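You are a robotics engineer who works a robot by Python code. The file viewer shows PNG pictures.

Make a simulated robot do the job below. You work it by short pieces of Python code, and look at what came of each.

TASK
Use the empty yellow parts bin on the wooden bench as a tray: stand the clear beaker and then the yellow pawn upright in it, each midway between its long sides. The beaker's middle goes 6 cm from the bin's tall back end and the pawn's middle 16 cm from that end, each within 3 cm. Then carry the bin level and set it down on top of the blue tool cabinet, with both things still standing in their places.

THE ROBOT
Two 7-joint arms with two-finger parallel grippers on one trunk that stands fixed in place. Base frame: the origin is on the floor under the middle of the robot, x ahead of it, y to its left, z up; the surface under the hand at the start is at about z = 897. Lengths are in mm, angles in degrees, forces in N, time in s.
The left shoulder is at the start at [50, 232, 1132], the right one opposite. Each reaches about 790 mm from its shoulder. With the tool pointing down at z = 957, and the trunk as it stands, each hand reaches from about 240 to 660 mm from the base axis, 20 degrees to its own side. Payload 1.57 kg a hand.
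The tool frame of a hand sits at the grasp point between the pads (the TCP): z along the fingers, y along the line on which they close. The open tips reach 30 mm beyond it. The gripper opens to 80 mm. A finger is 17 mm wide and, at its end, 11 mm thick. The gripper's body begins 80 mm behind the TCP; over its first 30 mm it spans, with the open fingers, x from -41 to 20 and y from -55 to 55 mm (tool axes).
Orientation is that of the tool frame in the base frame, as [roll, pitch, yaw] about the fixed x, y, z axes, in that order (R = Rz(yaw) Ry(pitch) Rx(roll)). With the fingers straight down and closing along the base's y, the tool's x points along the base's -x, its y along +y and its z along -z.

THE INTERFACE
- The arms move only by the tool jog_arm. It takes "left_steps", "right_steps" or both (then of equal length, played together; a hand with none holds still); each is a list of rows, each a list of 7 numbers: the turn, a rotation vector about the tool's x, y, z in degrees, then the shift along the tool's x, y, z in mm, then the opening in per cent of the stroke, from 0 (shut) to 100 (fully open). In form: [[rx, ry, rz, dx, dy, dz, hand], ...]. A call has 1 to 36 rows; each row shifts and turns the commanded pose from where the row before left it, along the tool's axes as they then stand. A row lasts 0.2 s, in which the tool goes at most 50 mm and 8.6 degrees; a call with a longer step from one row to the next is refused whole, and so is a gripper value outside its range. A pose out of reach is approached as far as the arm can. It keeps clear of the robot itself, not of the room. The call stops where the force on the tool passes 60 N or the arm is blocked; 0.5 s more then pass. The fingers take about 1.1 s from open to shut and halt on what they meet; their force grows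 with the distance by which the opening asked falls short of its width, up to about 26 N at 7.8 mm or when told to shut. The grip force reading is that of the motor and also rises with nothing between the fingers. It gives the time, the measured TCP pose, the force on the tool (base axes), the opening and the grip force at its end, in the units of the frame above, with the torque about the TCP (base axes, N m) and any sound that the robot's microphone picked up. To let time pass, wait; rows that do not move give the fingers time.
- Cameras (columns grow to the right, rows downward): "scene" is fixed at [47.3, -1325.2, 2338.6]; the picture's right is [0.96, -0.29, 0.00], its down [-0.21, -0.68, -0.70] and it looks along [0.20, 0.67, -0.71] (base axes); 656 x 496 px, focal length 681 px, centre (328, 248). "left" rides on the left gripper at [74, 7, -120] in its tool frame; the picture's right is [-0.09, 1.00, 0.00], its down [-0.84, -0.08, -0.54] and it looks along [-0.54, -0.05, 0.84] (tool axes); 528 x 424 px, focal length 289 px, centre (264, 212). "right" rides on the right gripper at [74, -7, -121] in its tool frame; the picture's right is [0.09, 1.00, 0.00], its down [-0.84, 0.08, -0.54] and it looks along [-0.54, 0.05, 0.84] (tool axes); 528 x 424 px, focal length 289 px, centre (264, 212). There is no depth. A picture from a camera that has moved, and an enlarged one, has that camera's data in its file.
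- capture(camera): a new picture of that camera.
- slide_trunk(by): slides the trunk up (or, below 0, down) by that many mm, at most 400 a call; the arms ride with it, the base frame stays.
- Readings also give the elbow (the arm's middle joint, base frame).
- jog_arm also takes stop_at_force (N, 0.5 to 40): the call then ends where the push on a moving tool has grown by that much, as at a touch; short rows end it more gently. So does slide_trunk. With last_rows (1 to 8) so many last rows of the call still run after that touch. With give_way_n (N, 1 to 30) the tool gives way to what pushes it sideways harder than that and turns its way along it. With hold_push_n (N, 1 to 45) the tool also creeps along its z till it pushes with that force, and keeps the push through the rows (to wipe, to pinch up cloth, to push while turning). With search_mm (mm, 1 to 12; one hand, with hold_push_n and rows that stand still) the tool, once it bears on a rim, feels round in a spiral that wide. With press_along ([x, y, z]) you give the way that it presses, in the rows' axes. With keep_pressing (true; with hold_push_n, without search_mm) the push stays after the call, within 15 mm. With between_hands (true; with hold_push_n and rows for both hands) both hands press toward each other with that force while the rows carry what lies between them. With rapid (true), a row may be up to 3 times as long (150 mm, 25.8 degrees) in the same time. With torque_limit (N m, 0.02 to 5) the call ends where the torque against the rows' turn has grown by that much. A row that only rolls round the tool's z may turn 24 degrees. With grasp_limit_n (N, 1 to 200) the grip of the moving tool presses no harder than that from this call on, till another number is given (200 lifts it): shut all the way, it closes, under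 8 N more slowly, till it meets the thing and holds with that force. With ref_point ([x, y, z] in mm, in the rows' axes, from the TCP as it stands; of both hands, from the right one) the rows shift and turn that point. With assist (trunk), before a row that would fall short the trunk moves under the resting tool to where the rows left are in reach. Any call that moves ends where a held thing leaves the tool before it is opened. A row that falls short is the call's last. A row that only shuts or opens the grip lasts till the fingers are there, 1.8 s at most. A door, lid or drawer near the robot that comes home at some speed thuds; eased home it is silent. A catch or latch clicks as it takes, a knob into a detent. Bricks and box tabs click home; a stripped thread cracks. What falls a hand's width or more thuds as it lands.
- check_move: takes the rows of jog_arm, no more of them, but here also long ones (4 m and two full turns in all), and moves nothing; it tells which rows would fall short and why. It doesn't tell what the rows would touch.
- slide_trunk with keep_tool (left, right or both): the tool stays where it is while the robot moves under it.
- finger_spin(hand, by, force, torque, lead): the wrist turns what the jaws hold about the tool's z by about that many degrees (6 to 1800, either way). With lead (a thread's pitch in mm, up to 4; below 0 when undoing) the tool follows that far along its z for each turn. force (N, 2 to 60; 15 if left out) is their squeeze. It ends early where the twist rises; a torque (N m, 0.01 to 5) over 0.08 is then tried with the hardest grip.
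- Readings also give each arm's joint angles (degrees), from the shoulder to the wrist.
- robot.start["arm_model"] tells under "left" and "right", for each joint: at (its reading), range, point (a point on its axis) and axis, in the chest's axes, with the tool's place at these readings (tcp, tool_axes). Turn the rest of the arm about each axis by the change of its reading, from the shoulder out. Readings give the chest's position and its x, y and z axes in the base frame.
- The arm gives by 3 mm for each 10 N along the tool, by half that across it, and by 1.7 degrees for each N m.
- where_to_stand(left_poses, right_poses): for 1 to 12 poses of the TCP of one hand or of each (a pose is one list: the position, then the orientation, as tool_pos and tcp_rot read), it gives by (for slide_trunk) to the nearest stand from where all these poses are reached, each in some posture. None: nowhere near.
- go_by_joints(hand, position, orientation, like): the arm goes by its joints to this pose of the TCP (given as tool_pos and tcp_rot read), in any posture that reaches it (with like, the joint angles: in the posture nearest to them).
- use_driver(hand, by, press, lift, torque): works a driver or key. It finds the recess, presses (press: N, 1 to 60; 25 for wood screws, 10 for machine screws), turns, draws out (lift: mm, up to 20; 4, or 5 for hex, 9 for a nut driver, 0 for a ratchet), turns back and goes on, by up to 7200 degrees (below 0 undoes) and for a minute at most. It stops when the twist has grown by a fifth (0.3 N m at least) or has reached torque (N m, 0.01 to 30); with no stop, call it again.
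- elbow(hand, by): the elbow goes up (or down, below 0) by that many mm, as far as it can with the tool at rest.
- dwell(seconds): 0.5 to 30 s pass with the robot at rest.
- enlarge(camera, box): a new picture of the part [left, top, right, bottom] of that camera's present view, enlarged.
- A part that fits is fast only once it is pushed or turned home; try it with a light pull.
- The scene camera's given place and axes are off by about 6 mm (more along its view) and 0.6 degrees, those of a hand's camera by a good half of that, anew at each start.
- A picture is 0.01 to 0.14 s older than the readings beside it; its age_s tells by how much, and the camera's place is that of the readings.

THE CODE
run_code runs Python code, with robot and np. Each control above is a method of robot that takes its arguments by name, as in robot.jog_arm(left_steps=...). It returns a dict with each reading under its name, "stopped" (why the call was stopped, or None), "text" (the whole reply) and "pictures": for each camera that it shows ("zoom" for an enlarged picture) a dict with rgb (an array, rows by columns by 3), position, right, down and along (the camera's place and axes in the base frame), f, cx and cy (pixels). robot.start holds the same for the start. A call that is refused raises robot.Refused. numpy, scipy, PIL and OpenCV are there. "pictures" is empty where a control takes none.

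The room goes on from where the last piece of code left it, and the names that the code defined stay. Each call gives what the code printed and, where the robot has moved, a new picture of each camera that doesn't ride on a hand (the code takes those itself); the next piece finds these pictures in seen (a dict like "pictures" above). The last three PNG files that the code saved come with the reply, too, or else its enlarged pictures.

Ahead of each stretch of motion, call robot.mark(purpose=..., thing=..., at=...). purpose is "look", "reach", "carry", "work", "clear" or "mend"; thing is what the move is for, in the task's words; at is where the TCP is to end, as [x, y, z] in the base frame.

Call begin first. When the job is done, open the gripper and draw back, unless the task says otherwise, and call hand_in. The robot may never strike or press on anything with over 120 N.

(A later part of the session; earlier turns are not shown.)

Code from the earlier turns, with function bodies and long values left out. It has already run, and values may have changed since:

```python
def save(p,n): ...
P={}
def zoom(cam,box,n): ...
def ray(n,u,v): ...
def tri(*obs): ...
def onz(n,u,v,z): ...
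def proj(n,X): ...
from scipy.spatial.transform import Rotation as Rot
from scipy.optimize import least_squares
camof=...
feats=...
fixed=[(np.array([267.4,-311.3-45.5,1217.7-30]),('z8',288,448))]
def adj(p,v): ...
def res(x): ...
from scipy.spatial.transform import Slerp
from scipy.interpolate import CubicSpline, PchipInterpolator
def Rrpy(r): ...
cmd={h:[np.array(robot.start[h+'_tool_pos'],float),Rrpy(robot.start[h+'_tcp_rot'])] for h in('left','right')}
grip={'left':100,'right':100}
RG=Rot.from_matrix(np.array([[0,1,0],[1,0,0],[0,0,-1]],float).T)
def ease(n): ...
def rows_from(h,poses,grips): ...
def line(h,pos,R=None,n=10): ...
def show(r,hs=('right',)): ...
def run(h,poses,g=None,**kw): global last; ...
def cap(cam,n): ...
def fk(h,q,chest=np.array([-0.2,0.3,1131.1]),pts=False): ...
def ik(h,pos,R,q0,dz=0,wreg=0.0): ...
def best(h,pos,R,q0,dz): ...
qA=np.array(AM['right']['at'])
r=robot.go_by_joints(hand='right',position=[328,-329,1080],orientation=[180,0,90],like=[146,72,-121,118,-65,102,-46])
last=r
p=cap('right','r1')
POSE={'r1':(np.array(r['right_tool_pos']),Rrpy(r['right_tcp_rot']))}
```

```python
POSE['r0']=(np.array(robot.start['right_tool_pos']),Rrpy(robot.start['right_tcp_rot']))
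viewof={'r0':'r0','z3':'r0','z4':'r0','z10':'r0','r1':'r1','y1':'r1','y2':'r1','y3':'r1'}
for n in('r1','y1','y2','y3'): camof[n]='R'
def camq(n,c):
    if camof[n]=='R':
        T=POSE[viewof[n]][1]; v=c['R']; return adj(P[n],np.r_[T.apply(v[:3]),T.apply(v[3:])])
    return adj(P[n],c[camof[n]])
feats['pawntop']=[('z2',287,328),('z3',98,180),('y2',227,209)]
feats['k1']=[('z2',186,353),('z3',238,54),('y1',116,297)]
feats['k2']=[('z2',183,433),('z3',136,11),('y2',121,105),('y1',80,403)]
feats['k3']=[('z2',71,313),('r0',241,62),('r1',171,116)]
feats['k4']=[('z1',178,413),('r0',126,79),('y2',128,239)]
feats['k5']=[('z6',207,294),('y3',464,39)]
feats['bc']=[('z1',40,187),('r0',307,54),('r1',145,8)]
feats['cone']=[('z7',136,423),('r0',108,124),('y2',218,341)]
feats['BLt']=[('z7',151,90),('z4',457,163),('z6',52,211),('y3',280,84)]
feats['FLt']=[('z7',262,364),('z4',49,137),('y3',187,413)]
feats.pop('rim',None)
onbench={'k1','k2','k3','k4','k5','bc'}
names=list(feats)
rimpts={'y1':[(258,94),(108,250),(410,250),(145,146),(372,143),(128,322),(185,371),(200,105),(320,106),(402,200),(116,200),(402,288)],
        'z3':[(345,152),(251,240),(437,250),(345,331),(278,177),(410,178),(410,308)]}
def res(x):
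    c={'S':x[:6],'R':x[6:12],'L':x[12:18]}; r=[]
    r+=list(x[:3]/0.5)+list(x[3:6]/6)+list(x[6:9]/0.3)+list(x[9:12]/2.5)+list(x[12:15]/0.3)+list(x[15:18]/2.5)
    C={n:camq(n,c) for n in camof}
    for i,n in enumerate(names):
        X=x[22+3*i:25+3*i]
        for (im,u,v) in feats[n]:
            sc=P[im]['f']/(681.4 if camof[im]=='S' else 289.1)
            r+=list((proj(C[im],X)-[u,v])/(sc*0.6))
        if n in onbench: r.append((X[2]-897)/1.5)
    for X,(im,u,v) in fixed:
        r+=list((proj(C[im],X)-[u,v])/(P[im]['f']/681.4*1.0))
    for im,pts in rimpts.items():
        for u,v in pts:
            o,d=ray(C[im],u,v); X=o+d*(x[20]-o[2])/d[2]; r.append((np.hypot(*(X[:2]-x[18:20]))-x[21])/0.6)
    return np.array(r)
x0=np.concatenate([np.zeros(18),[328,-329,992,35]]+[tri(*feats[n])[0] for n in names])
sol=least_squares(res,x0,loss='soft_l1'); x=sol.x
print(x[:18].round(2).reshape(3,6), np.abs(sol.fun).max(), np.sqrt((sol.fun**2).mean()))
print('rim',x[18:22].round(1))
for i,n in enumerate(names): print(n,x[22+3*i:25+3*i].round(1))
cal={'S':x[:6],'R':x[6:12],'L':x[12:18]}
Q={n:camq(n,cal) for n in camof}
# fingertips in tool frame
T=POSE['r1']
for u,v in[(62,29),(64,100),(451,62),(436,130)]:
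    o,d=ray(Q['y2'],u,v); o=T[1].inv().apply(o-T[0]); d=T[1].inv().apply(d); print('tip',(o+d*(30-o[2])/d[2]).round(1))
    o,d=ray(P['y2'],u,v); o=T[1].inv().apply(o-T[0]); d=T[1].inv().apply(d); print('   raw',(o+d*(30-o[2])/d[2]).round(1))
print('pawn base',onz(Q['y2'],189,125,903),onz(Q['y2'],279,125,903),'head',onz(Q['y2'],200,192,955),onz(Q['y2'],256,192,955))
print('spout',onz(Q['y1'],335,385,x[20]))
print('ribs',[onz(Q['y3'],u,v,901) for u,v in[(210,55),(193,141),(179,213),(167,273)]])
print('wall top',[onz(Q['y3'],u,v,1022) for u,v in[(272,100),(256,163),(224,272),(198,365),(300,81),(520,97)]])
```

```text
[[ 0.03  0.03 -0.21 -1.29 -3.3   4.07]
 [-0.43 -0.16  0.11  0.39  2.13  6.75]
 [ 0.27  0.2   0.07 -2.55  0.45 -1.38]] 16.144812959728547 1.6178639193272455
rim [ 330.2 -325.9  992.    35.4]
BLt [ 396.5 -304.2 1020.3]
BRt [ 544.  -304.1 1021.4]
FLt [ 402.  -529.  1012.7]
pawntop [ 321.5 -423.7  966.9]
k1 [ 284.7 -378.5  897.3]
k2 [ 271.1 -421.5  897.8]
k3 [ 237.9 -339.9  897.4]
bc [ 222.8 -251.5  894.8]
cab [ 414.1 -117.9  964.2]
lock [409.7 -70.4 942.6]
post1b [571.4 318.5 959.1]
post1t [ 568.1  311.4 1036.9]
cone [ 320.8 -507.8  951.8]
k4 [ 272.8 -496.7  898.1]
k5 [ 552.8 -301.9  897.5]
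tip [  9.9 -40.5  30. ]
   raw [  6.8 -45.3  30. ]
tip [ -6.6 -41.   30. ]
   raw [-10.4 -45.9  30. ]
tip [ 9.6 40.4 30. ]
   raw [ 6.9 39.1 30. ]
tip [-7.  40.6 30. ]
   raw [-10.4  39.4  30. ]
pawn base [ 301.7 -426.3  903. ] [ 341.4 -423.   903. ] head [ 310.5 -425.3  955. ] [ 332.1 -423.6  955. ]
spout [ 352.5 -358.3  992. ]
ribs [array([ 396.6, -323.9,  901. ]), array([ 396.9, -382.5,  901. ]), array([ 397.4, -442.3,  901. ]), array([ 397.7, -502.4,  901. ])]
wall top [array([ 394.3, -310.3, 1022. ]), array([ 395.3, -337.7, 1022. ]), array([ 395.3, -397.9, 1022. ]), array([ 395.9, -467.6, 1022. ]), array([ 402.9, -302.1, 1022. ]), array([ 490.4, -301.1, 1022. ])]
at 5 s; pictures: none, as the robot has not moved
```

```python
feats['FLt']=[('z7',262,364),('z4',49,137)]
T=POSE['r1']
fixedR=[(T[0]+T[1].apply(a),b) for a,b in[([8.5,-40,30],('y2',62,29)),([-8.5,-40,30],('y2',64,100)),([8.5,40,30],('y2',451,62)),([-8.5,40,30],('y2',436,130))]]
def res2(x):
    c={'S':x[:6],'R':x[6:12],'L':x[12:18]}; C=camq('y2',c)
    return np.r_[res(x),np.concatenate([(proj(C,X)-[u,v])/4 for X,(im,u,v) in fixedR])]
sol=least_squares(res2,x,loss='soft_l1'); x=sol.x
print(x[:18].round(2).reshape(3,6), np.abs(sol.fun).max(), np.sqrt((sol.fun**2).mean()))
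print('rim',x[18:22].round(1))
for i,n in enumerate(names): print(n,x[22+3*i:25+3*i].round(1))
cal={'S':x[:6],'R':x[6:12],'L':x[12:18]}
Q={n:camq(n,cal) for n in camof}
print('pawn base',onz(Q['y2'],189,125,903),onz(Q['y2'],279,125,903),'head',onz(Q['y2'],200,192,955),onz(Q['y2'],256,192,955))
print('wall top',[onz(Q['y3'],u,v,1021) for u,v in[(272,100),(256,163),(224,272),(198,365),(300,81),(520,97)]])
print('far wall top',[onz(Q['z4'],u,v,1021) for u,v in[(430,335),(200,321)]],[onz(Q['r1'],u,v,1021) for u,v in[(527,254),(465,334)]])
print('near wall top',[onz(Q['z4'],u,v,1021) for u,v in[(440,159),(280,149),(60,134)]])
print('pawn collar',tri((Q['z2'],287,364),(Q['z3'],112,157),(Q['y2'],230,174)),'head',tri((Q['z2'],287,346),(Q['z3'],104,168),(Q['y2'],228,192)))
print('water',tri((Q['z2'],244,200),(Q['y1'],258,178)))
```

```text
[[-0.04  0.   -0.18 -1.2  -0.33  3.55]
 [-0.26  0.05  0.16 -1.4   2.88  6.99]
 [ 0.19  0.26  0.07 -2.57 -0.14 -1.3 ]] 2.797534574666389 0.7373518722581284
rim [ 330.2 -326.4  993.    35.1]
BLt [ 396.  -305.  1021.2]
BRt [ 543.1 -304.7 1022. ]
FLt [ 395.9 -533.2 1024.6]
pawntop [ 321.5 -423.8  967.3]
k1 [ 284.6 -378.9  897.6]
k2 [ 271.  -421.8  898. ]
k3 [ 237.9 -340.4  897.6]
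bc [ 222.7 -252.1  895.1]
cab [ 413.8 -119.1  964.5]
lock [409.4 -71.7 942.2]
post1b [570.3 316.7 959.3]
post1t [ 566.8  309.4 1037.2]
cone [ 320.7 -507.7  952. ]
k4 [ 272.7 -496.9  898.2]
k5 [ 551.7 -302.6  897.7]
pawn base [ 301.4 -426.6  903. ] [ 341.1 -423.3  903. ] head [ 310.4 -425.7  955. ] [ 331.9 -423.9  955. ]
wall top [array([ 394.6, -311.7, 1021. ]), array([ 395.5, -339.1, 1021. ]), array([ 395.3, -399.1, 1021. ]), array([ 395.9, -468.6, 1021. ]), array([ 403.2, -303.4, 1021. ]), array([ 490.7, -302.4, 1021. ])]
far wall top [array([ 542.4, -312.1, 1021. ]), array([ 541.8, -471.7, 1021. ])] [array([ 546.6, -390.8, 1021. ]), array([ 545.1, -495.4, 1021. ])]
near wall top [array([ 394.4, -314.3, 1021. ]), array([ 395.5, -406.3, 1021. ]), array([ 396.1, -529.2, 1021. ])]
pawn collar (array([ 321.1, -425.7,  940.3]), [0.1, 0.5, 0.5]) head (array([ 321.2, -425.1,  954.2]), [0.1, 0.3, 0.2])
water (array([ 330. , -324.4,  933.1]), [0.1, 0.1])
at 5 s; pictures: none, as the robot has not moved
```

```python
T=POSE['r1']
def ontoolx(n,u,v,xx):
    o,d=ray(Q[n],u,v); o=T[1].inv().apply(o-T[0]); d=T[1].inv().apply(d); return (o+d*(xx-o[0])/d[0]).round(1)
for u,v in[(240,153),(272,206),(289,209),(320,258),(337,290),(395,390)]:
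    print((u,v),ontoolx('y3',u,v,8.5),ontoolx('y3',u,v,4),ontoolx('y3',u,v,0))
for u,v in[(412,325),(455,326),(476,358),(463,385)]: print((u,v),ontoolx('r1',u,v,10),ontoolx('r1',u,v,0))
zoom('scene',[285,265,375,375],'z11')
zoom('right',[310,160,528,424],'y4')
```

```text
(240, 153) [ 8.5 49.8 28.7] [ 4.  53.5 38.7] [ 0.  56.7 47.6]
(272, 206) [ 8.5 50.3 -5.5] [ 4.  54.   2.1] [ 0.  57.3  8.9]
(289, 209) [ 8.5 54.9 -6.5] [ 4.  58.9  1.1] [ 0.  62.5  7.8]
(320, 258) [  8.5  55.  -28.4] [  4.   59.  -22.4] [  0.   62.6 -17. ]
(337, 290) [  8.5  54.2 -39.8] [  4.   58.2 -34.5] [  0.   61.8 -29.8]
(395, 390) [  8.5  53.5 -65.2] [  4.   57.4 -61.7] [  0.   60.9 -58.6]
(412, 325) [ 10.   42.5 -67.4] [  0.   49.7 -59.7]
(455, 326) [ 10.   54.7 -66.9] [  0.   63.8 -59.2]
(476, 358) [ 10.   54.9 -75.9] [  0.   64.  -69.6]
(463, 385) [ 10.   47.5 -82.5] [  0.   55.5 -77.3]
z11 (496, 656, 3) 3072.4 319.0 -76.7
y4 (424, 528, 3) 464.3 104.0 83.5
at 5 s; pictures: z11.png, y4.png
```

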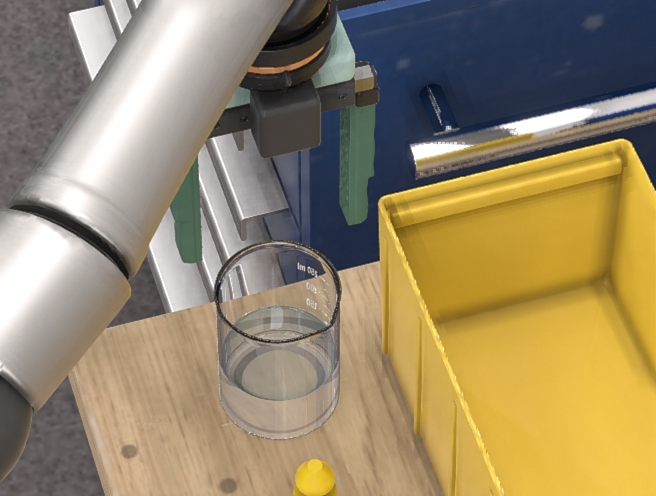

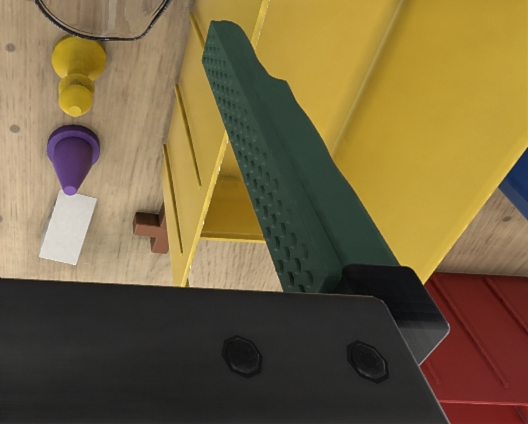

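```python
def spline(h,wps,n,R=None):
    # smooth path through waypoints (pchip over chord length), eased in time
    p0,R0_=cmd[h]; pts=np.array([p0]+[np.array(w,float) for w in wps])
    d=np.r_[0,np.cumsum(np.linalg.norm(np.diff(pts,axis=0),axis=1))]
    f=PchipInterpolator(d,pts); ss=np.linspace(0,d[-1],600); pp=f(ss)
    al=np.r_[0,np.cumsum(np.linalg.norm(np.diff(pp,axis=0),axis=1))]
    e_=np.clip(ease(n),0,1); R=R0_ if R is None else R; sl=Slerp([0,1],Rot.concatenate([R0_,R]))
    return [(f(np.interp(t*al[-1],al,ss)),sl(t)) for t in e_]
cmd['right']=[np.array(last['right_tool_pos']),Rrpy(last['right_tcp_rot'])]
robot.mark(purpose='reach',thing='clear beaker',at=[330,-326,970])
r=run('right',spline('right',[[330,-326,1035],[330,-326,970]],10,RG),100)
def shot(n,r=None):
    r=r or last; cap('right',n); POSE[n]=(np.array(r['right_tool_pos']),Rrpy(r['right_tcp_rot'])); viewof[n]=n; camof[n]='R'; Q[n]=camq(n,cal)
def zoomR(box,n,base):
    zoom('right',box,n); viewof[n]=base; camof[n]='R'; Q[n]=camq(n,cal)
def zoomS(box,n):
    zoom('scene',box,n); camof[n]='S'; Q[n]=camq(n,cal)
shot('r2')
```

```text
right {'tool_pos': [330.9, -325.4, 970.1], 'tcp_rot': [-179.9, 0.0, 90.2], 'contact_force': [0.3, -0.9, -0.7], 'moment': [-0.01, -0.01, 0.0], 'opening': 80.0, 'finger_force': 0.0, 'joint angles': [132.6, 77.0, -125.2, 125.4, -79.0, 90.4, -44.7], 'elbow': [120.7, -515.4, 1175.6]}
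t 7.4 stopped None chest [1.4, -0.4, 1126.2]
right joints allow a turn about the tool's z of [210.0, -120.0]
at 7 s; pictures: scene, r2.png
```

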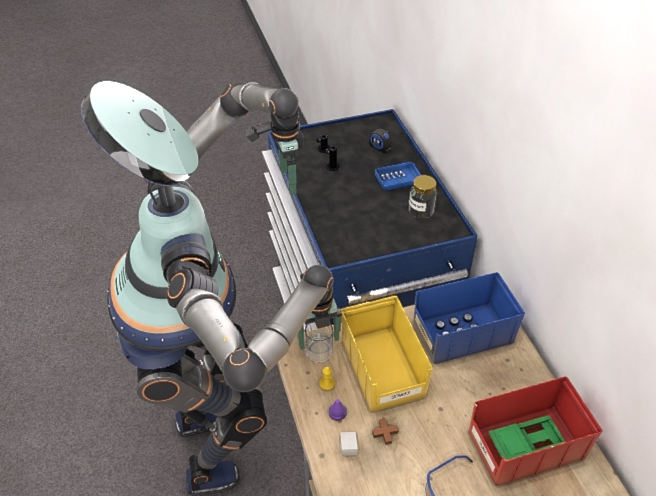

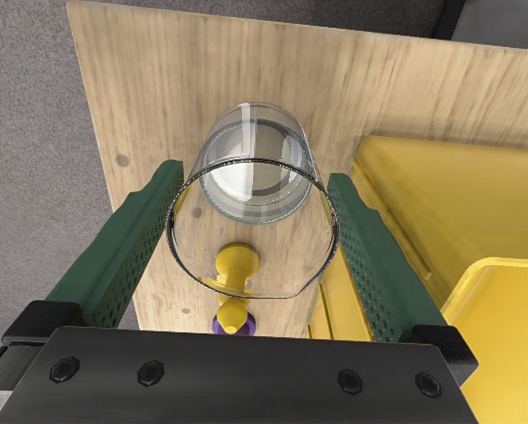

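```python
def fitcirc(cam,pts,z):
    X=np.array([onz(cam,u,v,z)[:2] for u,v in pts]); s_=least_squares(lambda a:np.hypot(*(X-a[:2]).T)-a[2],np.r_[X.mean(0),30]); return s_.x.round(1),np.abs(s_.fun).max().round(1)
cc,er=fitcirc(Q['r2'],[(254,157),(166,228),(341,230),(190,177),(318,181),(185,272),(230,297)],993); print(cc,er)
if np.hypot(cc[0]-330.9,cc[1]+325.4)<2.5:
    r=run('right',[tuple(cmd['right'])],0,grasp_limit_n=16)
    shot('r3')
```

```text
[ 329.9 -327.3   35.5] 0.5
right {'tool_pos': [331.2, -325.5, 970.1], 'tcp_rot': [-179.9, 0.1, 90.3], 'contact_force': [-0.3, 0.5, -0.2], 'mean force': [-0.21, 0.15, 0.39], 'moment': [0.06, 0.1, 0.01], 'opening': 70.8, 'finger_force': 15.8, 'joint angles': [132.6, 77.0, -125.2, 125.3, -79.0, 90.4, -44.7], 'elbow': [120.7, -515.4, 1175.6]}
t 8.6 stopped None chest [1.4, -0.4, 1126.2]
right joints allow a turn about the tool's z of [210.0, -120.0]
at 9 s; pictures: scene, r3.png
```

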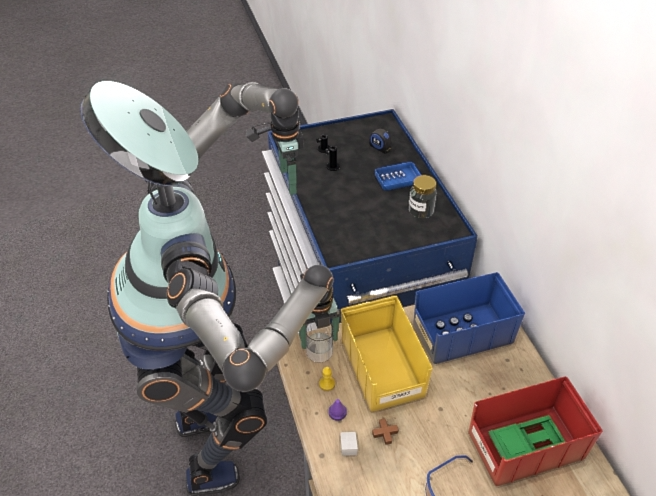

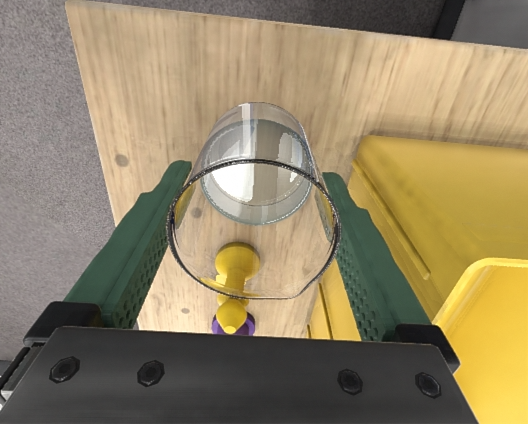

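```python
ps=spline('right',[[330,-326,1085],[360,-334,1122],[440,-355,1122],[469,-363,1085],[469,-363,990]],26)
rows=rows_from('right',ps,[0]*len(ps)); print(np.abs(np.array(rows)).max(0)); print(np.array([p for p,_ in ps]).round(0))
c=robot.check_move(right_steps=rows); print(c['text'])
if 'every row' in c['text']:
    robot.mark(purpose='carry',thing='clear beaker',at=[469,-363,973])
    r=run('right',ps,0); shot('r4')
```

```text
[ 0.         0.         0.         7.0707149 27.0514478 23.7119831  0.       ]
[[ 330. -326.  972.]
 [ 330. -326.  976.]
 [ 330. -326.  980.]
 [ 330. -326.  987.]
 [ 330. -326.  996.]
 [ 330. -326. 1008.]
 [ 330. -326. 1023.]
 [ 330. -326. 1042.]
 [ 330. -326. 1063.]
 [ 330. -326. 1086.]
 [ 341. -329. 1109.]
 [ 363. -335. 1122.]
 [ 390. -342. 1122.]
 [ 417. -349. 1122.]
 [ 443. -356. 1121.]
 [ 462. -361. 1105.]
 [ 469. -363. 1083.]
 [ 469. -363. 1062.]
 [ 469. -363. 1043.]
 [ 469. -363. 1028.]
 [ 469. -363. 1016.]
 [ 469. -363. 1007.]
 [ 469. -363. 1000.]
 [ 469. -363.  996.]
 [ 469. -363.  992.]
 [ 469. -363.  990.]]
every row is in reach
right {'tool_pos': [470.0, -362.0, 989.7], 'tcp_rot': [-180.0, 0.1, 90.3], 'contact_force': [0.7, -0.3, -2.1], 'moment': [-0.05, 0.02, -0.01], 'opening': 70.8, 'finger_force': 15.0, 'joint angles': [120.5, 57.1, -119.7, 88.0, -74.0, 87.3, -64.0], 'elbow': [203.7, -470.1, 1207.1]}
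t 14.1 stopped None chest [0.3, -0.5, 1127.7]
right joints allow a turn about the tool's z of [240.0, -110.0]
at 14 s; pictures: scene, r4.png
```

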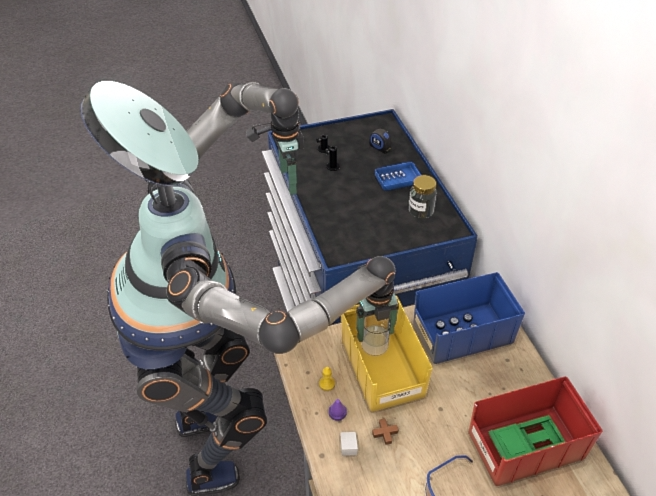

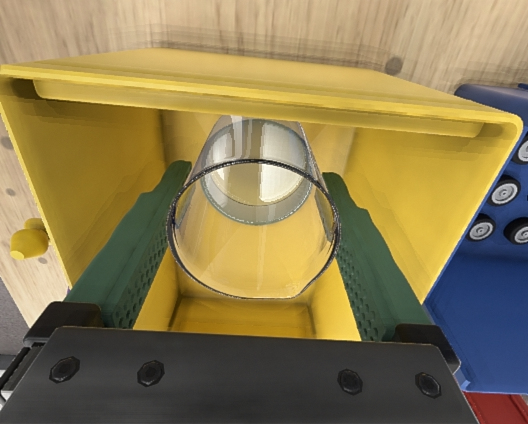

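```python
print([onz(Q['r4'],u,v,1021) for u,v in[(20,66),(505,113),(522,132),(424,303),(0,115),(70,286)]])
ps=[(np.array([468.7,-363.5,zz]),RG) for zz in(986,982,979,976.5,974.5,973,971.5,970,969)]
r=run('right',ps,0,stop_at_force=2.5); print(r['text'][:300])
```

```text
[array([ 403.5, -304.4, 1021. ]), array([ 535.4, -304. , 1021. ]), array([ 543.3, -308.8, 1021. ]), array([ 544.2, -384.1, 1021. ]), array([ 393.4, -317.8, 1021. ]), array([ 394.5, -386.9, 1021. ])]
right {'tool_pos': [469.8, -362.4, 973.3], 'tcp_rot': [179.9, 0.1, 90.3], 'contact_force': [0.7, 0.6, -2.3], 'moment': [-0.03, 0.0, -0.02], 'opening': 70.8, 'finger_force': 15.1, 'joint angles': [119.2, 57.2, -121.3, 88.6, -74.6, 84.5, -63.9], 'elbow': [206.1, -469.0, 1207.0]}
t 16.1 stopped stopped in row 7 (right hand): the force on the tool changed by as much as was asked; the commanded pose now lies on the row's line, as far along as the tool got chest [0.7, -0.9, 1130.5]
right joints allow a turn about the tool's z of [240.0, -110.0]
stopped in row 7 (right hand) the force on the tool changed by as much as was asked; the commanded pose now lies on the row's line, as far along as the tool got
time_s: 16.1
left_tool_pos: [347.8, -4.1, 1238.3]
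left_tcp_rot: [180.0, 0.0, 180.0]
left_contact_force: [0.1, -0.2, -0.3]
left_moment: [-0.04, -0.03, 0.02]
left_opening: 79.9
left_finger_force: 0.0
left_joint angles: [129.6, 5.7, -78.7, 70.9, -54.5, 114.1, -102.9]
left_elbow: [276.3, 242.7, 1321.6]
at 16 s; pictures: scene
```

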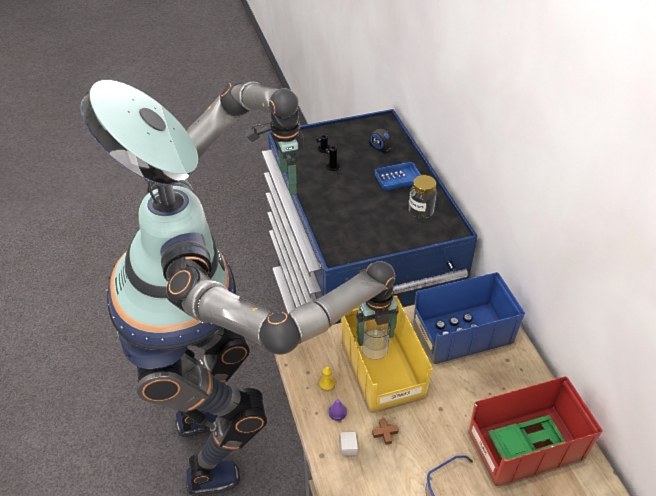

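```python
robot.mark(purpose='clear',thing='clear beaker',at=[468.7,-363.5,1065])
cmd['right']=[np.array([468.7,-363.5,973.3]),RG]
pz=np.array([468.7,-363.5,972.6])
r=run('right',[(pz,RG),(pz,RG)],[0,100])
shot('r5')
print(fitcirc(Q['r5'],[(254,158),(166,229),(341,230),(190,178),(318,182),(185,272),(230,297)],996))
```

```text
right {'tool_pos': [470.0, -362.5, 973.6], 'tcp_rot': [179.9, 0.1, 90.2], 'contact_force': [-0.4, 0.3, -0.4], 'moment': [0.01, -0.01, -0.03], 'opening': 79.9, 'finger_force': 0.2, 'joint angles': [119.2, 57.2, -121.2, 88.5, -74.6, 84.5, -63.9], 'elbow': [206.1, -469.0, 1207.0]}
t 16.7 stopped None chest [0.6, -0.8, 1130.6]
right joints allow a turn about the tool's z of [240.0, -110.0]
(array([ 469. , -363.8,   35.9]), np.float64(0.4))
at 17 s; pictures: scene, r5.png
```

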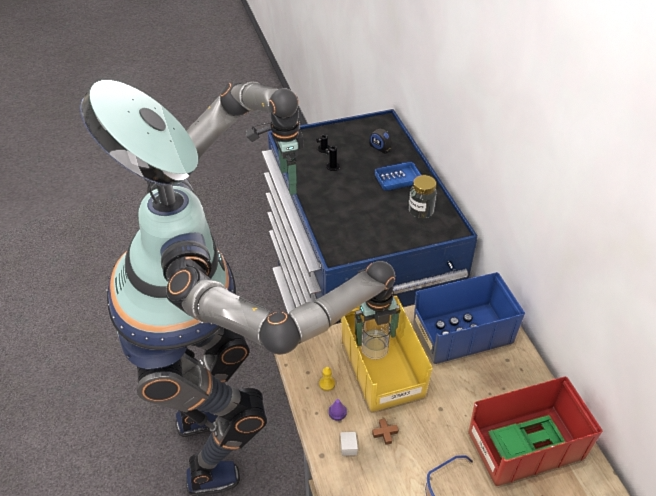

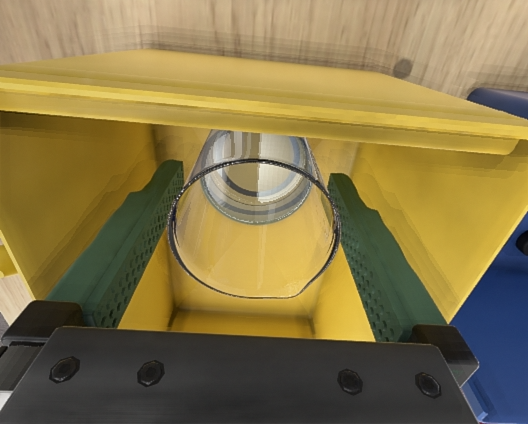

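```python
ps=spline('right',[[468.7,-363.5,1045],[448,-372,1076],[350,-414,1076],[320.2,-425.7,1040],[320.2,-425.7,957]],24)
gs=[100 if (p[0]>455) else 62 for p,_ in ps]
print(np.c_[np.array([p for p,_ in ps]).round(0),gs])
rows=rows_from('right',ps,gs); c=robot.check_move(right_steps=rows); print(c['text'])
if 'every row' in c['text']:
    robot.mark(purpose='reach',thing='yellow pawn',at=[321,-425,957])
    r=run('right',ps,gs); shot('r6')
```

```text
[[ 469. -364.  975.  100.]
 [ 469. -364.  978.  100.]
 [ 469. -364.  983.  100.]
 [ 469. -364.  990.  100.]
 [ 469. -364. 1000.  100.]
 [ 469. -364. 1013.  100.]
 [ 469. -364. 1030.  100.]
 [ 468. -364. 1049.  100.]
 [ 459. -368. 1069.  100.]
 [ 438. -376. 1076.   62.]
 [ 414. -387. 1076.   62.]
 [ 389. -397. 1076.   62.]
 [ 364. -408. 1076.   62.]
 [ 341. -418. 1072.   62.]
 [ 325. -424. 1055.   62.]
 [ 320. -426. 1033.   62.]
 [ 320. -426. 1014.   62.]
 [ 320. -426.  998.   62.]
 [ 320. -426.  984.   62.]
 [ 320. -426.  975.   62.]
 [ 320. -426.  967.   62.]
 [ 320. -426.  963.   62.]
 [ 320. -426.  959.   62.]
 [ 320. -426.  957.   62.]]
every row is in reach
right {'tool_pos': [322.5, -425.8, 958.5], 'tcp_rot': [179.8, 0.1, 90.4], 'contact_force': [-0.3, 0.3, -0.6], 'moment': [0.0, 0.01, 0.0], 'opening': 49.7, 'finger_force': 0.0, 'joint angles': [128.3, 92.8, -119.5, 117.4, -87.7, 98.5, -65.2], 'elbow': [59.7, -528.1, 1124.6]}
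t 21.8 stopped None chest [-0.1, -1.4, 1131.7]
right joints allow a turn about the tool's z of [230.0, -100.0]
at 22 s; pictures: scene, r6.png
```

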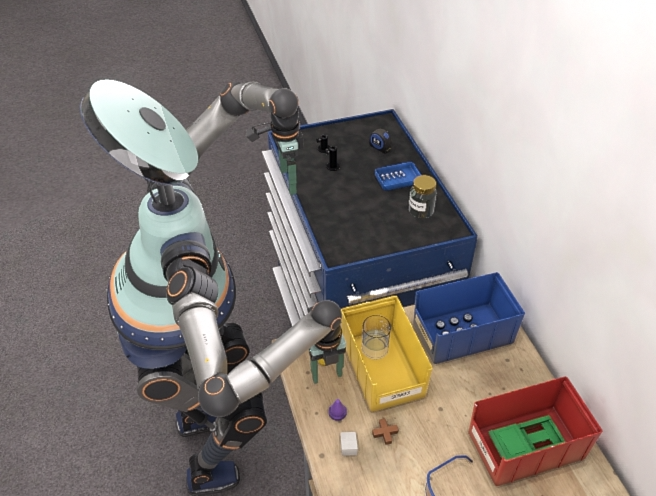

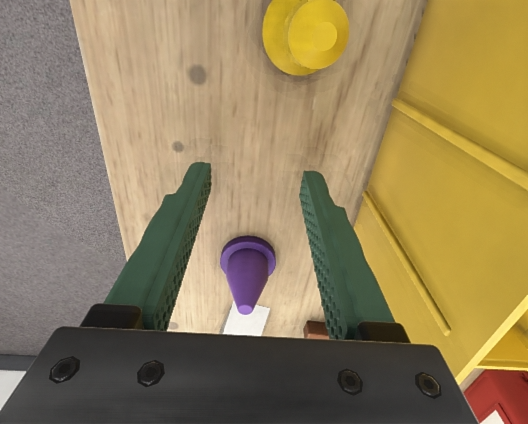

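```python
print(last['text'])
zoomR([220,0,380,128],'y5','r6')
zoomS([280,290,400,440],'z12')
print('base',onz(Q['r6'],262,36,903),onz(Q['r6'],298,76,903),'top',onz(Q['r6'],324,35,967.3))
print('cone',onz(Q['r6'],245,309,952),'k1',onz(Q['r6'],197,74,897.6),'k2',onz(Q['r6'],178,146,897.6))
```

```text
time_s: 21.8
left_tool_pos: [347.7, -4.1, 1238.3]
left_tcp_rot: [180.0, 0.0, 180.0]
left_contact_force: [0.1, -0.4, 0.5]
left_moment: [0.0, 0.0, 0.01]
left_opening: 79.9
left_finger_force: 0.0
left_joint angles: [129.5, 5.8, -78.8, 71.2, -54.5, 113.9, -102.8]
left_elbow: [276.1, 242.4, 1321.3]
right_tool_pos: [322.5, -425.8, 958.5]
right_tcp_rot: [179.8, 0.1, 90.4]
right_contact_force: [-0.3, 0.3, -0.6]
right_moment: [0.0, 0.01, 0.0]
right_opening: 49.7
right_finger_force: 0.0
right_joint angles: [128.3, 92.8, -119.5, 117.4, -87.7, 98.5, -65.2]
right_elbow: [59.7, -528.1, 1124.6]
right joints allow a turn about the tool's z of: [230.0, -100.0]
trunk travel left (down, up): [-299.0, 144.0]
chest position: [-0.1, -1.4, 1131.7]
chest axes: [[1.0, 0.0, 0.0], [0.0, 1.0, 0.0], [0.0, 0.0, 1.0]]
y5 (424, 528, 3) 954.1 145.2 699.6
z12 (496, 656, 3) 2253.1 288.3 -138.9
base [ 317.8 -358.   903. ] [ 338.8 -374.5  903. ] top [ 336.9 -354.2  967.3]
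cone [ 320.4 -506.4  952. ] k1 [ 283.6 -379.5  897.6] k2 [ 270.5 -422.2  897.6]
at 22 s; pictures: y5.png, z12.png
```

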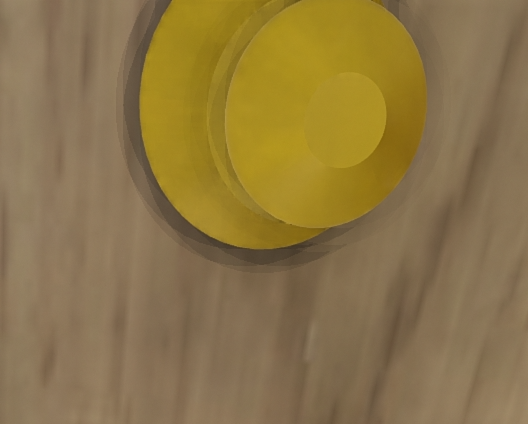

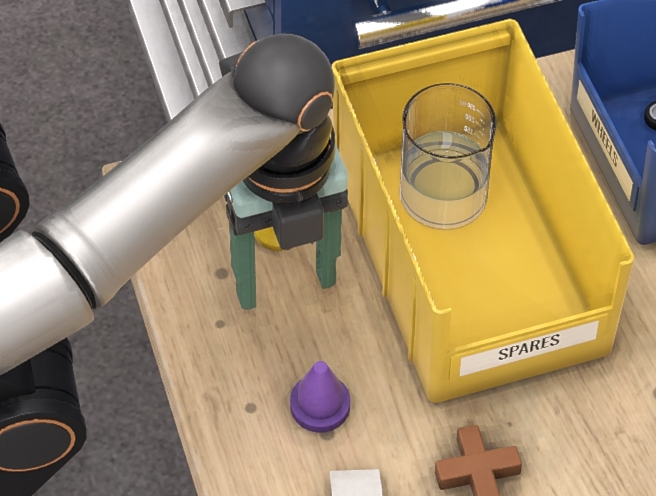

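```python
ps=spline('right',[[332,-405,957],[335.3,-382,957],[335.3,-354.8,957]],9)
print(np.array([p for p,_ in ps]).round(0))
robot.mark(purpose='reach',thing='yellow pawn',at=[337,-354,958])
r=run('right',ps,62); shot('r7')
```

```text
[[ 321. -424.  957.]
 [ 324. -420.  957.]
 [ 329. -412.  957.]
 [ 333. -399.  957.]
 [ 335. -384.  957.]
 [ 335. -371.  957.]
 [ 335. -361.  957.]
 [ 335. -357.  957.]
 [ 335. -355.  957.]]
right {'tool_pos': [336.2, -353.4, 957.0], 'tcp_rot': [179.9, 0.1, 90.4], 'contact_force': [-0.9, 0.8, -0.6], 'moment': [-0.01, 0.0, 0.03], 'opening': 49.7, 'finger_force': 0.0, 'joint angles': [124.2, 81.7, -118.8, 122.7, -83.6, 91.7, -50.5], 'elbow': [103.5, -522.5, 1156.5]}
t 23.8 stopped None chest [-0.1, -1.4, 1131.6]
right joints allow a turn about the tool's z of [220.0, -120.0]
at 24 s; pictures: scene, r7.png
```

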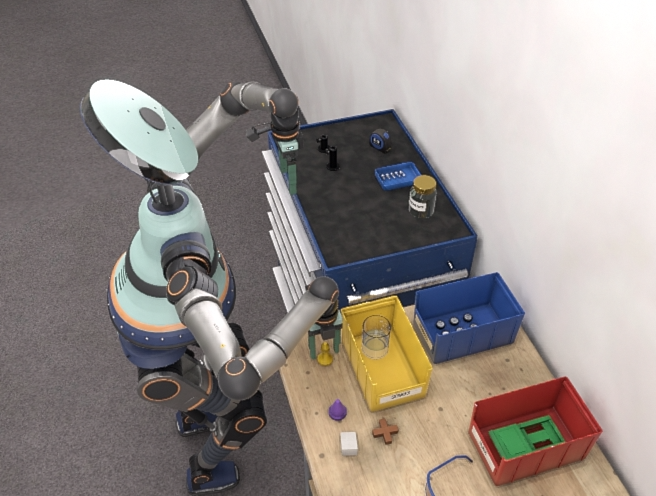

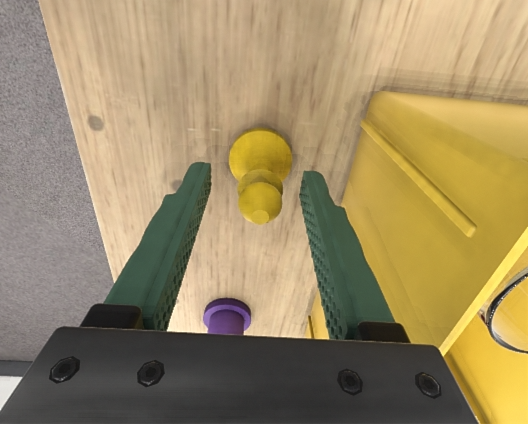

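```python
X,er=tri((Q['r7'],260,216),(Q['r6'],324,35)); print(X,er,onz(Q['r7'],260,216,967.3))
if np.hypot(X[0]-336.2,X[1]+353.4)<3.5:
    r=run('right',[tuple(cmd['right'])],0,grasp_limit_n=12); shot('r8')
```

```text
[ 337.8 -354.2  963.6] [0.2, 0.2] [ 337.8 -351.8  967.3]
right {'tool_pos': [336.1, -353.3, 957.4], 'tcp_rot': [179.8, 0.1, 90.4], 'contact_force': [0.1, -0.2, -0.2], 'mean force': [-0.11, 0.09, -0.05], 'moment': [0.0, 0.01, -0.01], 'opening': 22.5, 'finger_force': 9.6, 'joint angles': [124.2, 81.7, -118.8, 122.7, -83.5, 91.8, -50.5], 'elbow': [103.5, -522.5, 1156.5]}
t 25.8 stopped None chest [-0.1, -1.4, 1131.6]
right joints allow a turn about the tool's z of [220.0, -120.0]
at 26 s; pictures: scene, r8.png
```

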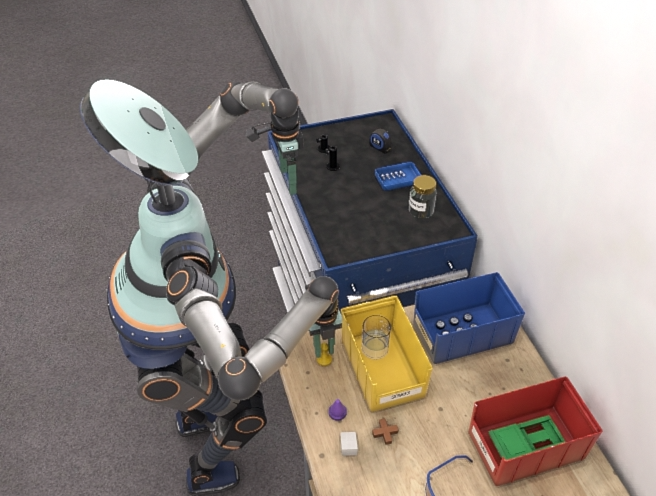

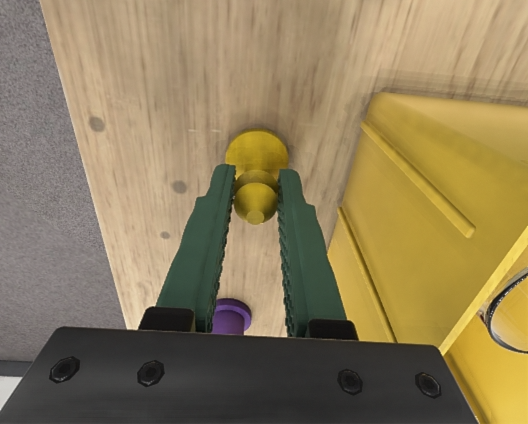

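```python
ps=spline('right',[[335.3,-354.8,1060],[358,-374,1102],[445,-445,1102],[467.8,-464.5,1062],[467.8,-464.5,975]],24)
rows=rows_from('right',ps,[0]*len(ps)); print(np.array([p for p,_ in ps]).round(0))
c=robot.check_move(right_steps=rows); print(c['text'])
if 'every row' in c['text']:
    robot.mark(purpose='carry',thing='yellow pawn',at=[469,-464,960])
    r=run('right',ps,0); shot('r9')
```

```text
[[ 335. -355.  960.]
 [ 335. -355.  963.]
 [ 335. -355.  969.]
 [ 335. -355.  977.]
 [ 335. -355.  989.]
 [ 335. -355. 1004.]
 [ 335. -355. 1023.]
 [ 335. -355. 1046.]
 [ 337. -356. 1071.]
 [ 349. -366. 1095.]
 [ 370. -384. 1102.]
 [ 395. -404. 1102.]
 [ 419. -424. 1102.]
 [ 443. -443. 1102.]
 [ 460. -458. 1087.]
 [ 468. -464. 1064.]
 [ 468. -464. 1041.]
 [ 468. -464. 1022.]
 [ 468. -464. 1007.]
 [ 468. -464.  995.]
 [ 468. -464.  987.]
 [ 468. -464.  981.]
 [ 468. -464.  978.]
 [ 468. -464.  975.]]
every row is in reach
right {'tool_pos': [470.7, -463.7, 976.3], 'tcp_rot': [179.9, 0.1, 90.4], 'contact_force': [-0.1, 1.0, 0.2], 'moment': [0.02, 0.03, -0.01], 'opening': 22.5, 'finger_force': 10.2, 'joint angles': [116.7, 63.7, -118.2, 75.6, -78.0, 89.0, -81.3], 'elbow': [186.5, -489.9, 1186.0]}
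t 31.0 stopped None chest [0.1, 0.4, 1128.3]
right joints allow a turn about the tool's z of [250.0, -90.0]
at 31 s; pictures: scene, r9.png
```

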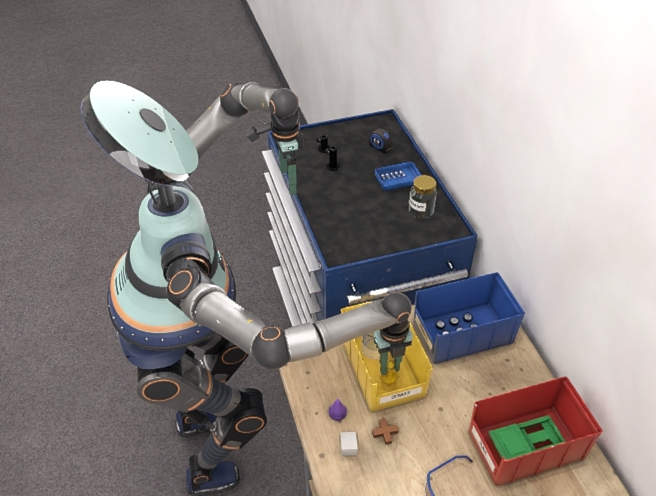

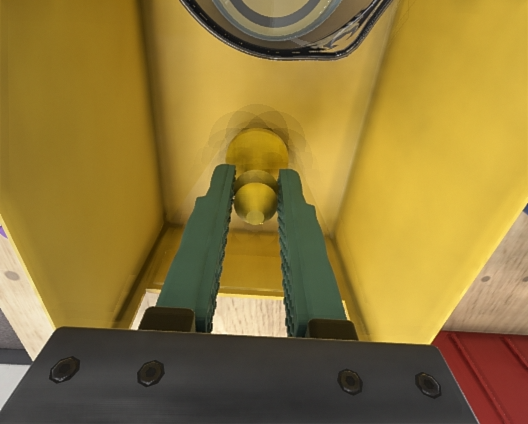

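```python
print([onz(Q['r9'],u,v,1021) for u,v in[(0,225),(50,335),(527,212),(437,335)]])
ps=[(np.array([467.0,-464.7,zz]),RG) for zz in(971,967,964,962,960.5,959,957.5,956.5)]
r=run('right',ps,0,stop_at_force=2.0)
shot('r10')
```

```text
[array([ 391.5, -449.9, 1021. ]), array([ 389.8, -504.5, 1021. ]), array([ 546.3, -431. , 1021. ]), array([ 544.9, -490.7, 1021. ])]
right {'tool_pos': [469.3, -462.9, 962.0], 'tcp_rot': [179.8, 0.1, 90.4], 'contact_force': [-0.1, -0.3, 0.4], 'moment': [-0.01, 0.0, -0.02], 'opening': 22.5, 'finger_force': 10.2, 'joint angles': [115.7, 64.0, -119.8, 76.5, -78.0, 86.3, -81.1], 'elbow': [183.4, -490.8, 1184.5]}
t 32.9 stopped stopped in row 7 (right hand): the force on the tool changed by as much as was asked; the commanded pose now lies on the row's line, as far along as the tool got chest [-0.1, -0.0, 1131.8]
right joints allow a turn about the tool's z of [250.0, -90.0]
stopped in row 7 (right hand) the force on the tool changed by as much as was asked; the commanded pose now lies on the row's line, as far along as the tool got
at 33 s; pictures: scene, r10.png
```

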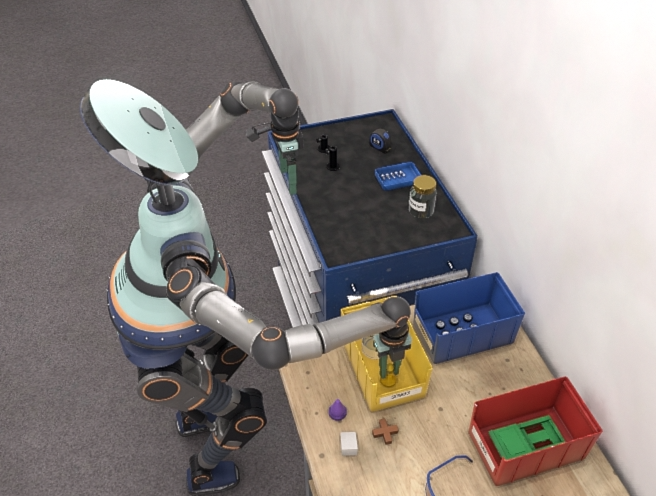

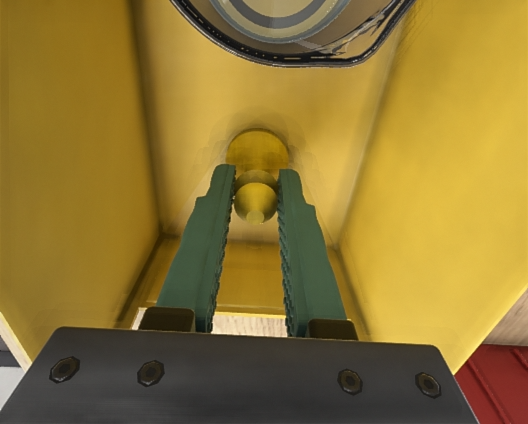

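```python
robot.mark(purpose='clear',thing='yellow pawn',at=[469,-463,1050])
cmd['right']=[np.array(last['right_tool_pos']),RG]
pz=cmd['right'][0]+[0,0,-1.2]
r=run('right',[(pz,RG),(pz,RG)],[0,48])
ps=spline('right',[[469.3,-462.9,1035],[450,-447,1068],[395.5,-396.5,1068]],18)
pl=line('left',[300,300,1200],n=18)
rr=rows_from('right',ps,[48]*10+[40]*8); rl=rows_from('left',pl,[100]*18)
print(np.array([p for p,_ in ps]).round(0))
c=robot.check_move(right_steps=rr,left_steps=rl); print(c['text'])
if 'every row' in c['text']:
    robot.mark(purpose='reach',thing='yellow parts bin',at=[395.5,-396.5,972])
    r=robot.jog_arm(right_steps=rr,left_steps=rl); last=r; show(r,('right','left'))
    cmd['right']=list(ps[-1]); cmd['left']=list(pl[-1]); grip['right']=40
    shot('r11')
```

```text
right {'tool_pos': [468.3, -462.8, 961.5], 'tcp_rot': [179.8, 0.1, 90.4], 'contact_force': [-0.1, 0.8, 0.3], 'moment': [0.0, -0.03, 0.04], 'opening': 38.6, 'finger_force': 0.0, 'joint angles': [115.6, 64.0, -119.8, 76.5, -78.0, 86.2, -81.1], 'elbow': [183.4, -490.8, 1184.5]}
t 33.6 stopped None chest [-0.1, -0.0, 1131.9]
right joints allow a turn about the tool's z of [250.0, -90.0]
[[ 469. -463.  963.]
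 [ 469. -463.  965.]
 [ 469. -463.  970.]
 [ 469. -463.  978.]
 [ 469. -463.  989.]
 [ 469. -463. 1002.]
 [ 469. -463. 1019.]
 [ 469. -463. 1037.]
 [ 463. -458. 1055.]
 [ 452. -448. 1068.]
 [ 438. -436. 1068.]
 [ 426. -425. 1068.]
 [ 416. -416. 1068.]
 [ 408. -408. 1068.]
 [ 402. -403. 1068.]
 [ 399. -400. 1068.]
 [ 397. -398. 1068.]
 [ 396. -396. 1068.]]
every row is in reach
right {'tool_pos': [395.1, -398.0, 1068.0], 'tcp_rot': [-179.9, 0.0, 90.4], 'contact_force': [0.3, -0.7, 0.7], 'moment': [-0.01, 0.0, -0.02], 'opening': 31.9, 'finger_force': 0.0, 'joint angles': [131.7, 70.7, -113.2, 98.2, -74.6, 104.5, -63.9], 'elbow': [140.2, -506.1, 1202.8]}
left {'tool_pos': [299.9, 300.0, 1199.2], 'tcp_rot': [-179.9, 0.0, 180.0], 'contact_force': [0.0, 0.3, -0.6], 'moment': [0.02, 0.03, 0.0], 'opening': 79.9, 'finger_force': 0.0, 'joint angles': [155.1, 60.8, -111.4, 106.3, -49.2, 115.8, -130.9], 'elbow': [124.5, 479.2, 1273.4]}
t 37.7 stopped None chest [-0.2, -0.1, 1131.6]
left joints allow a turn about the tool's z of [40.0, -310.0]
right joints allow a turn about the tool's z of [240.0, -110.0]
at 38 s; pictures: scene, r11.png
```

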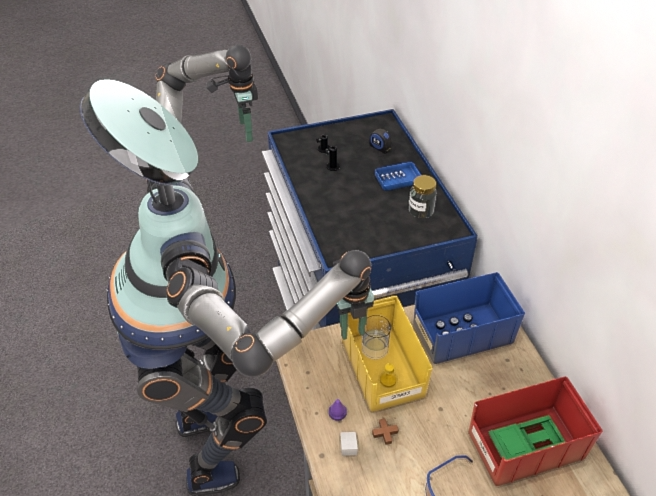

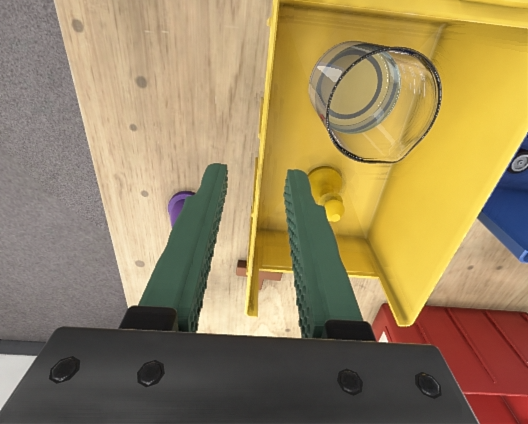

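```python
zoomR([200,0,460,209],'y6','r11')
zoomR([200,150,440,343],'y7','r11')
zoomS([325,285,455,420],'z13')
print('wall',[onz(Q['r11'],u,v,1021.5) for u,v in[(275,10),(265,110),(256,210),(249,305)]])
print('front corners',onz(Q['r11'],249,314,1021.5),onz(Q['r11'],411,325,1021.5))
print('pawn top',onz(Q['r11'],335,216,969))
```

```text
y6 (424, 528, 3) 586.5 130.1 430.1
y7 (424, 528, 3) 635.2 141.0 136.2
z13 (496, 656, 3) 2503.4 100.2 -135.9
wall [array([ 394.9, -320.6, 1021.5]), array([ 394.7, -365.4, 1021.5]), array([ 395. , -430.2, 1021.5]), array([ 396.8, -525.5, 1021.5])]
front corners [ 397.6 -537.2 1021.5] [ 543.1 -538.9 1021.5]
pawn top [ 467.3 -463.3  969. ]
at 38 s; pictures: y6.png, y7.png, z13.png
```

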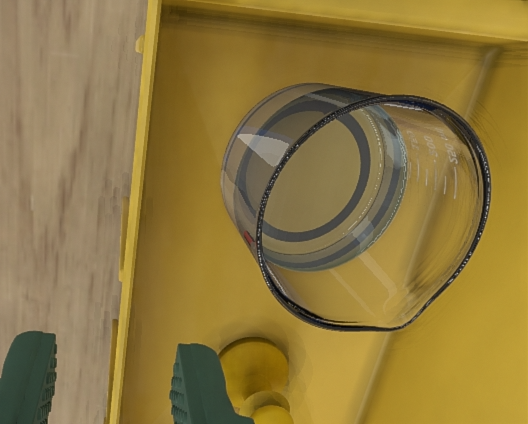

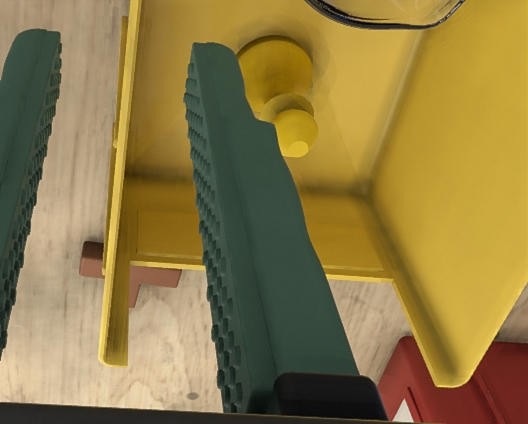

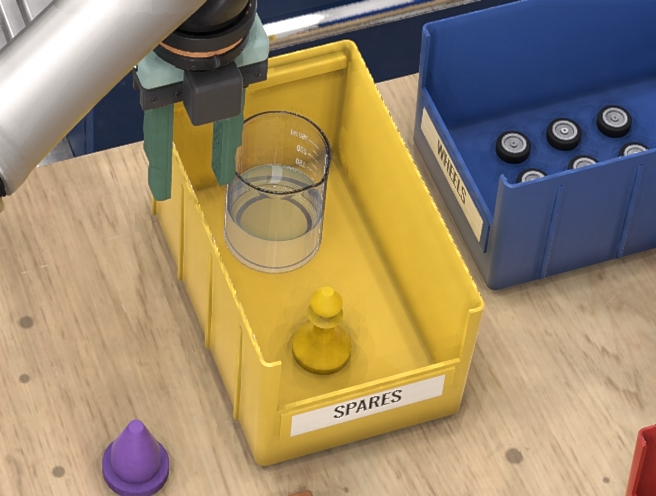

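```python
def ony(n,u,v,y):
    o,d=ray(Q[n],u,v); return (o+d*(y-o[1])/d[1]).round(1)
print('rib2 bottom',onz(Q['y6'],124,200,899),'top',ony('y6',119,281,-383))
print('rib2 tri top',tri((Q['y6'],119,281),(Q['z4'],329,140)),'bottom',tri((Q['y6'],124,200),(Q['z4'],353,68)))
print('rib1 top',tri((Q['y3'],255,117),(Q['z4'],428,147),(Q['y6'],137,46)))
print('top face',onz(Q['y6'],141,100,1021.5),onz(Q['y6'],153,100,1021.5))
print('beaker',fitcirc(Q['y6'],[(405,94),(492,200),(256,240),(290,145),(470,120),(290,310),(470,262)],996))
e=[180,0,90]
W=[[395.5,-396.5,972],[395.5,-396.5,1000],[400,-390,1085],[420,-250,1090],[450,-100,1090],[465,60,1090],[465,60,1036],[465,60,1140]]
print(robot.check_move(right_steps=rows_from('right',[(np.array(w,float),RG) for w in W],[40]*len(W)))['text'])
```

```text
rib2 bottom [ 393.4 -384.6  899. ] top [ 392.6 -383.  1017.2]
rib2 tri top (array([ 392.2, -381.7, 1014.1]), [2.3, 2.3]) bottom (array([ 393.2, -381.8,  910.4]), [0.5, 0.5])
rib1 top (array([ 392.9, -323.4, 1011. ]), [1.0, 1.5, 2.4])
top face [ 394.  -336.5 1021.5] [ 396.9 -336.2 1021.5]
beaker (array([ 469.6, -364.6,   35.7]), np.float64(0.7))
every row is in reach
at 38 s; pictures: scene
```

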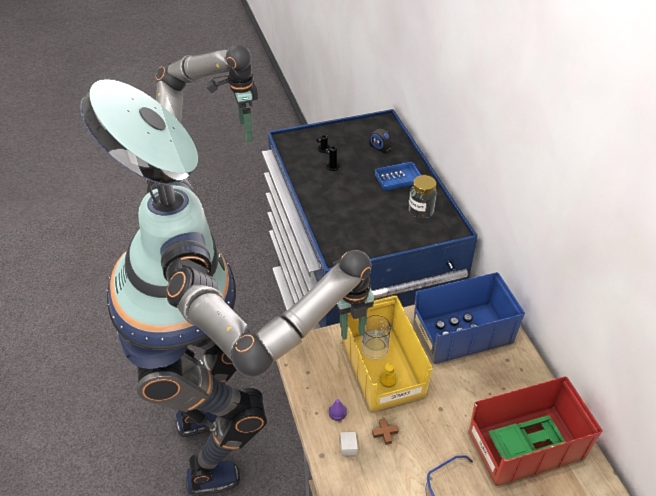

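```python
ps=line('right',[395.8,-396.0,972],RG,n=9)
r=run('right',ps,[40]*6+[30,25,22],grasp_limit_n=200)
shot('r12')
print('wall',[onz(Q['r12'],u,v,1021.5) for u,v in[(262,200),(255,300)]])
```

```text
right {'tool_pos': [395.3, -396.6, 972.2], 'tcp_rot': [-180.0, -0.1, 90.4], 'contact_force': [1.1, 0.5, 0.3], 'moment': [0.03, 0.01, -0.01], 'opening': 17.3, 'finger_force': 0.2, 'joint angles': [123.7, 74.8, -119.8, 104.6, -81.2, 90.7, -62.8], 'elbow': [135.0, -512.5, 1177.0]}
t 40.0 stopped None chest [0.3, 0.4, 1131.2]
right joints allow a turn about the tool's z of [230.0, -110.0]
wall [array([ 394.7, -362.8, 1021.5]), array([ 395.9, -401.3, 1021.5])]
at 40 s; pictures: scene, r12.png
```

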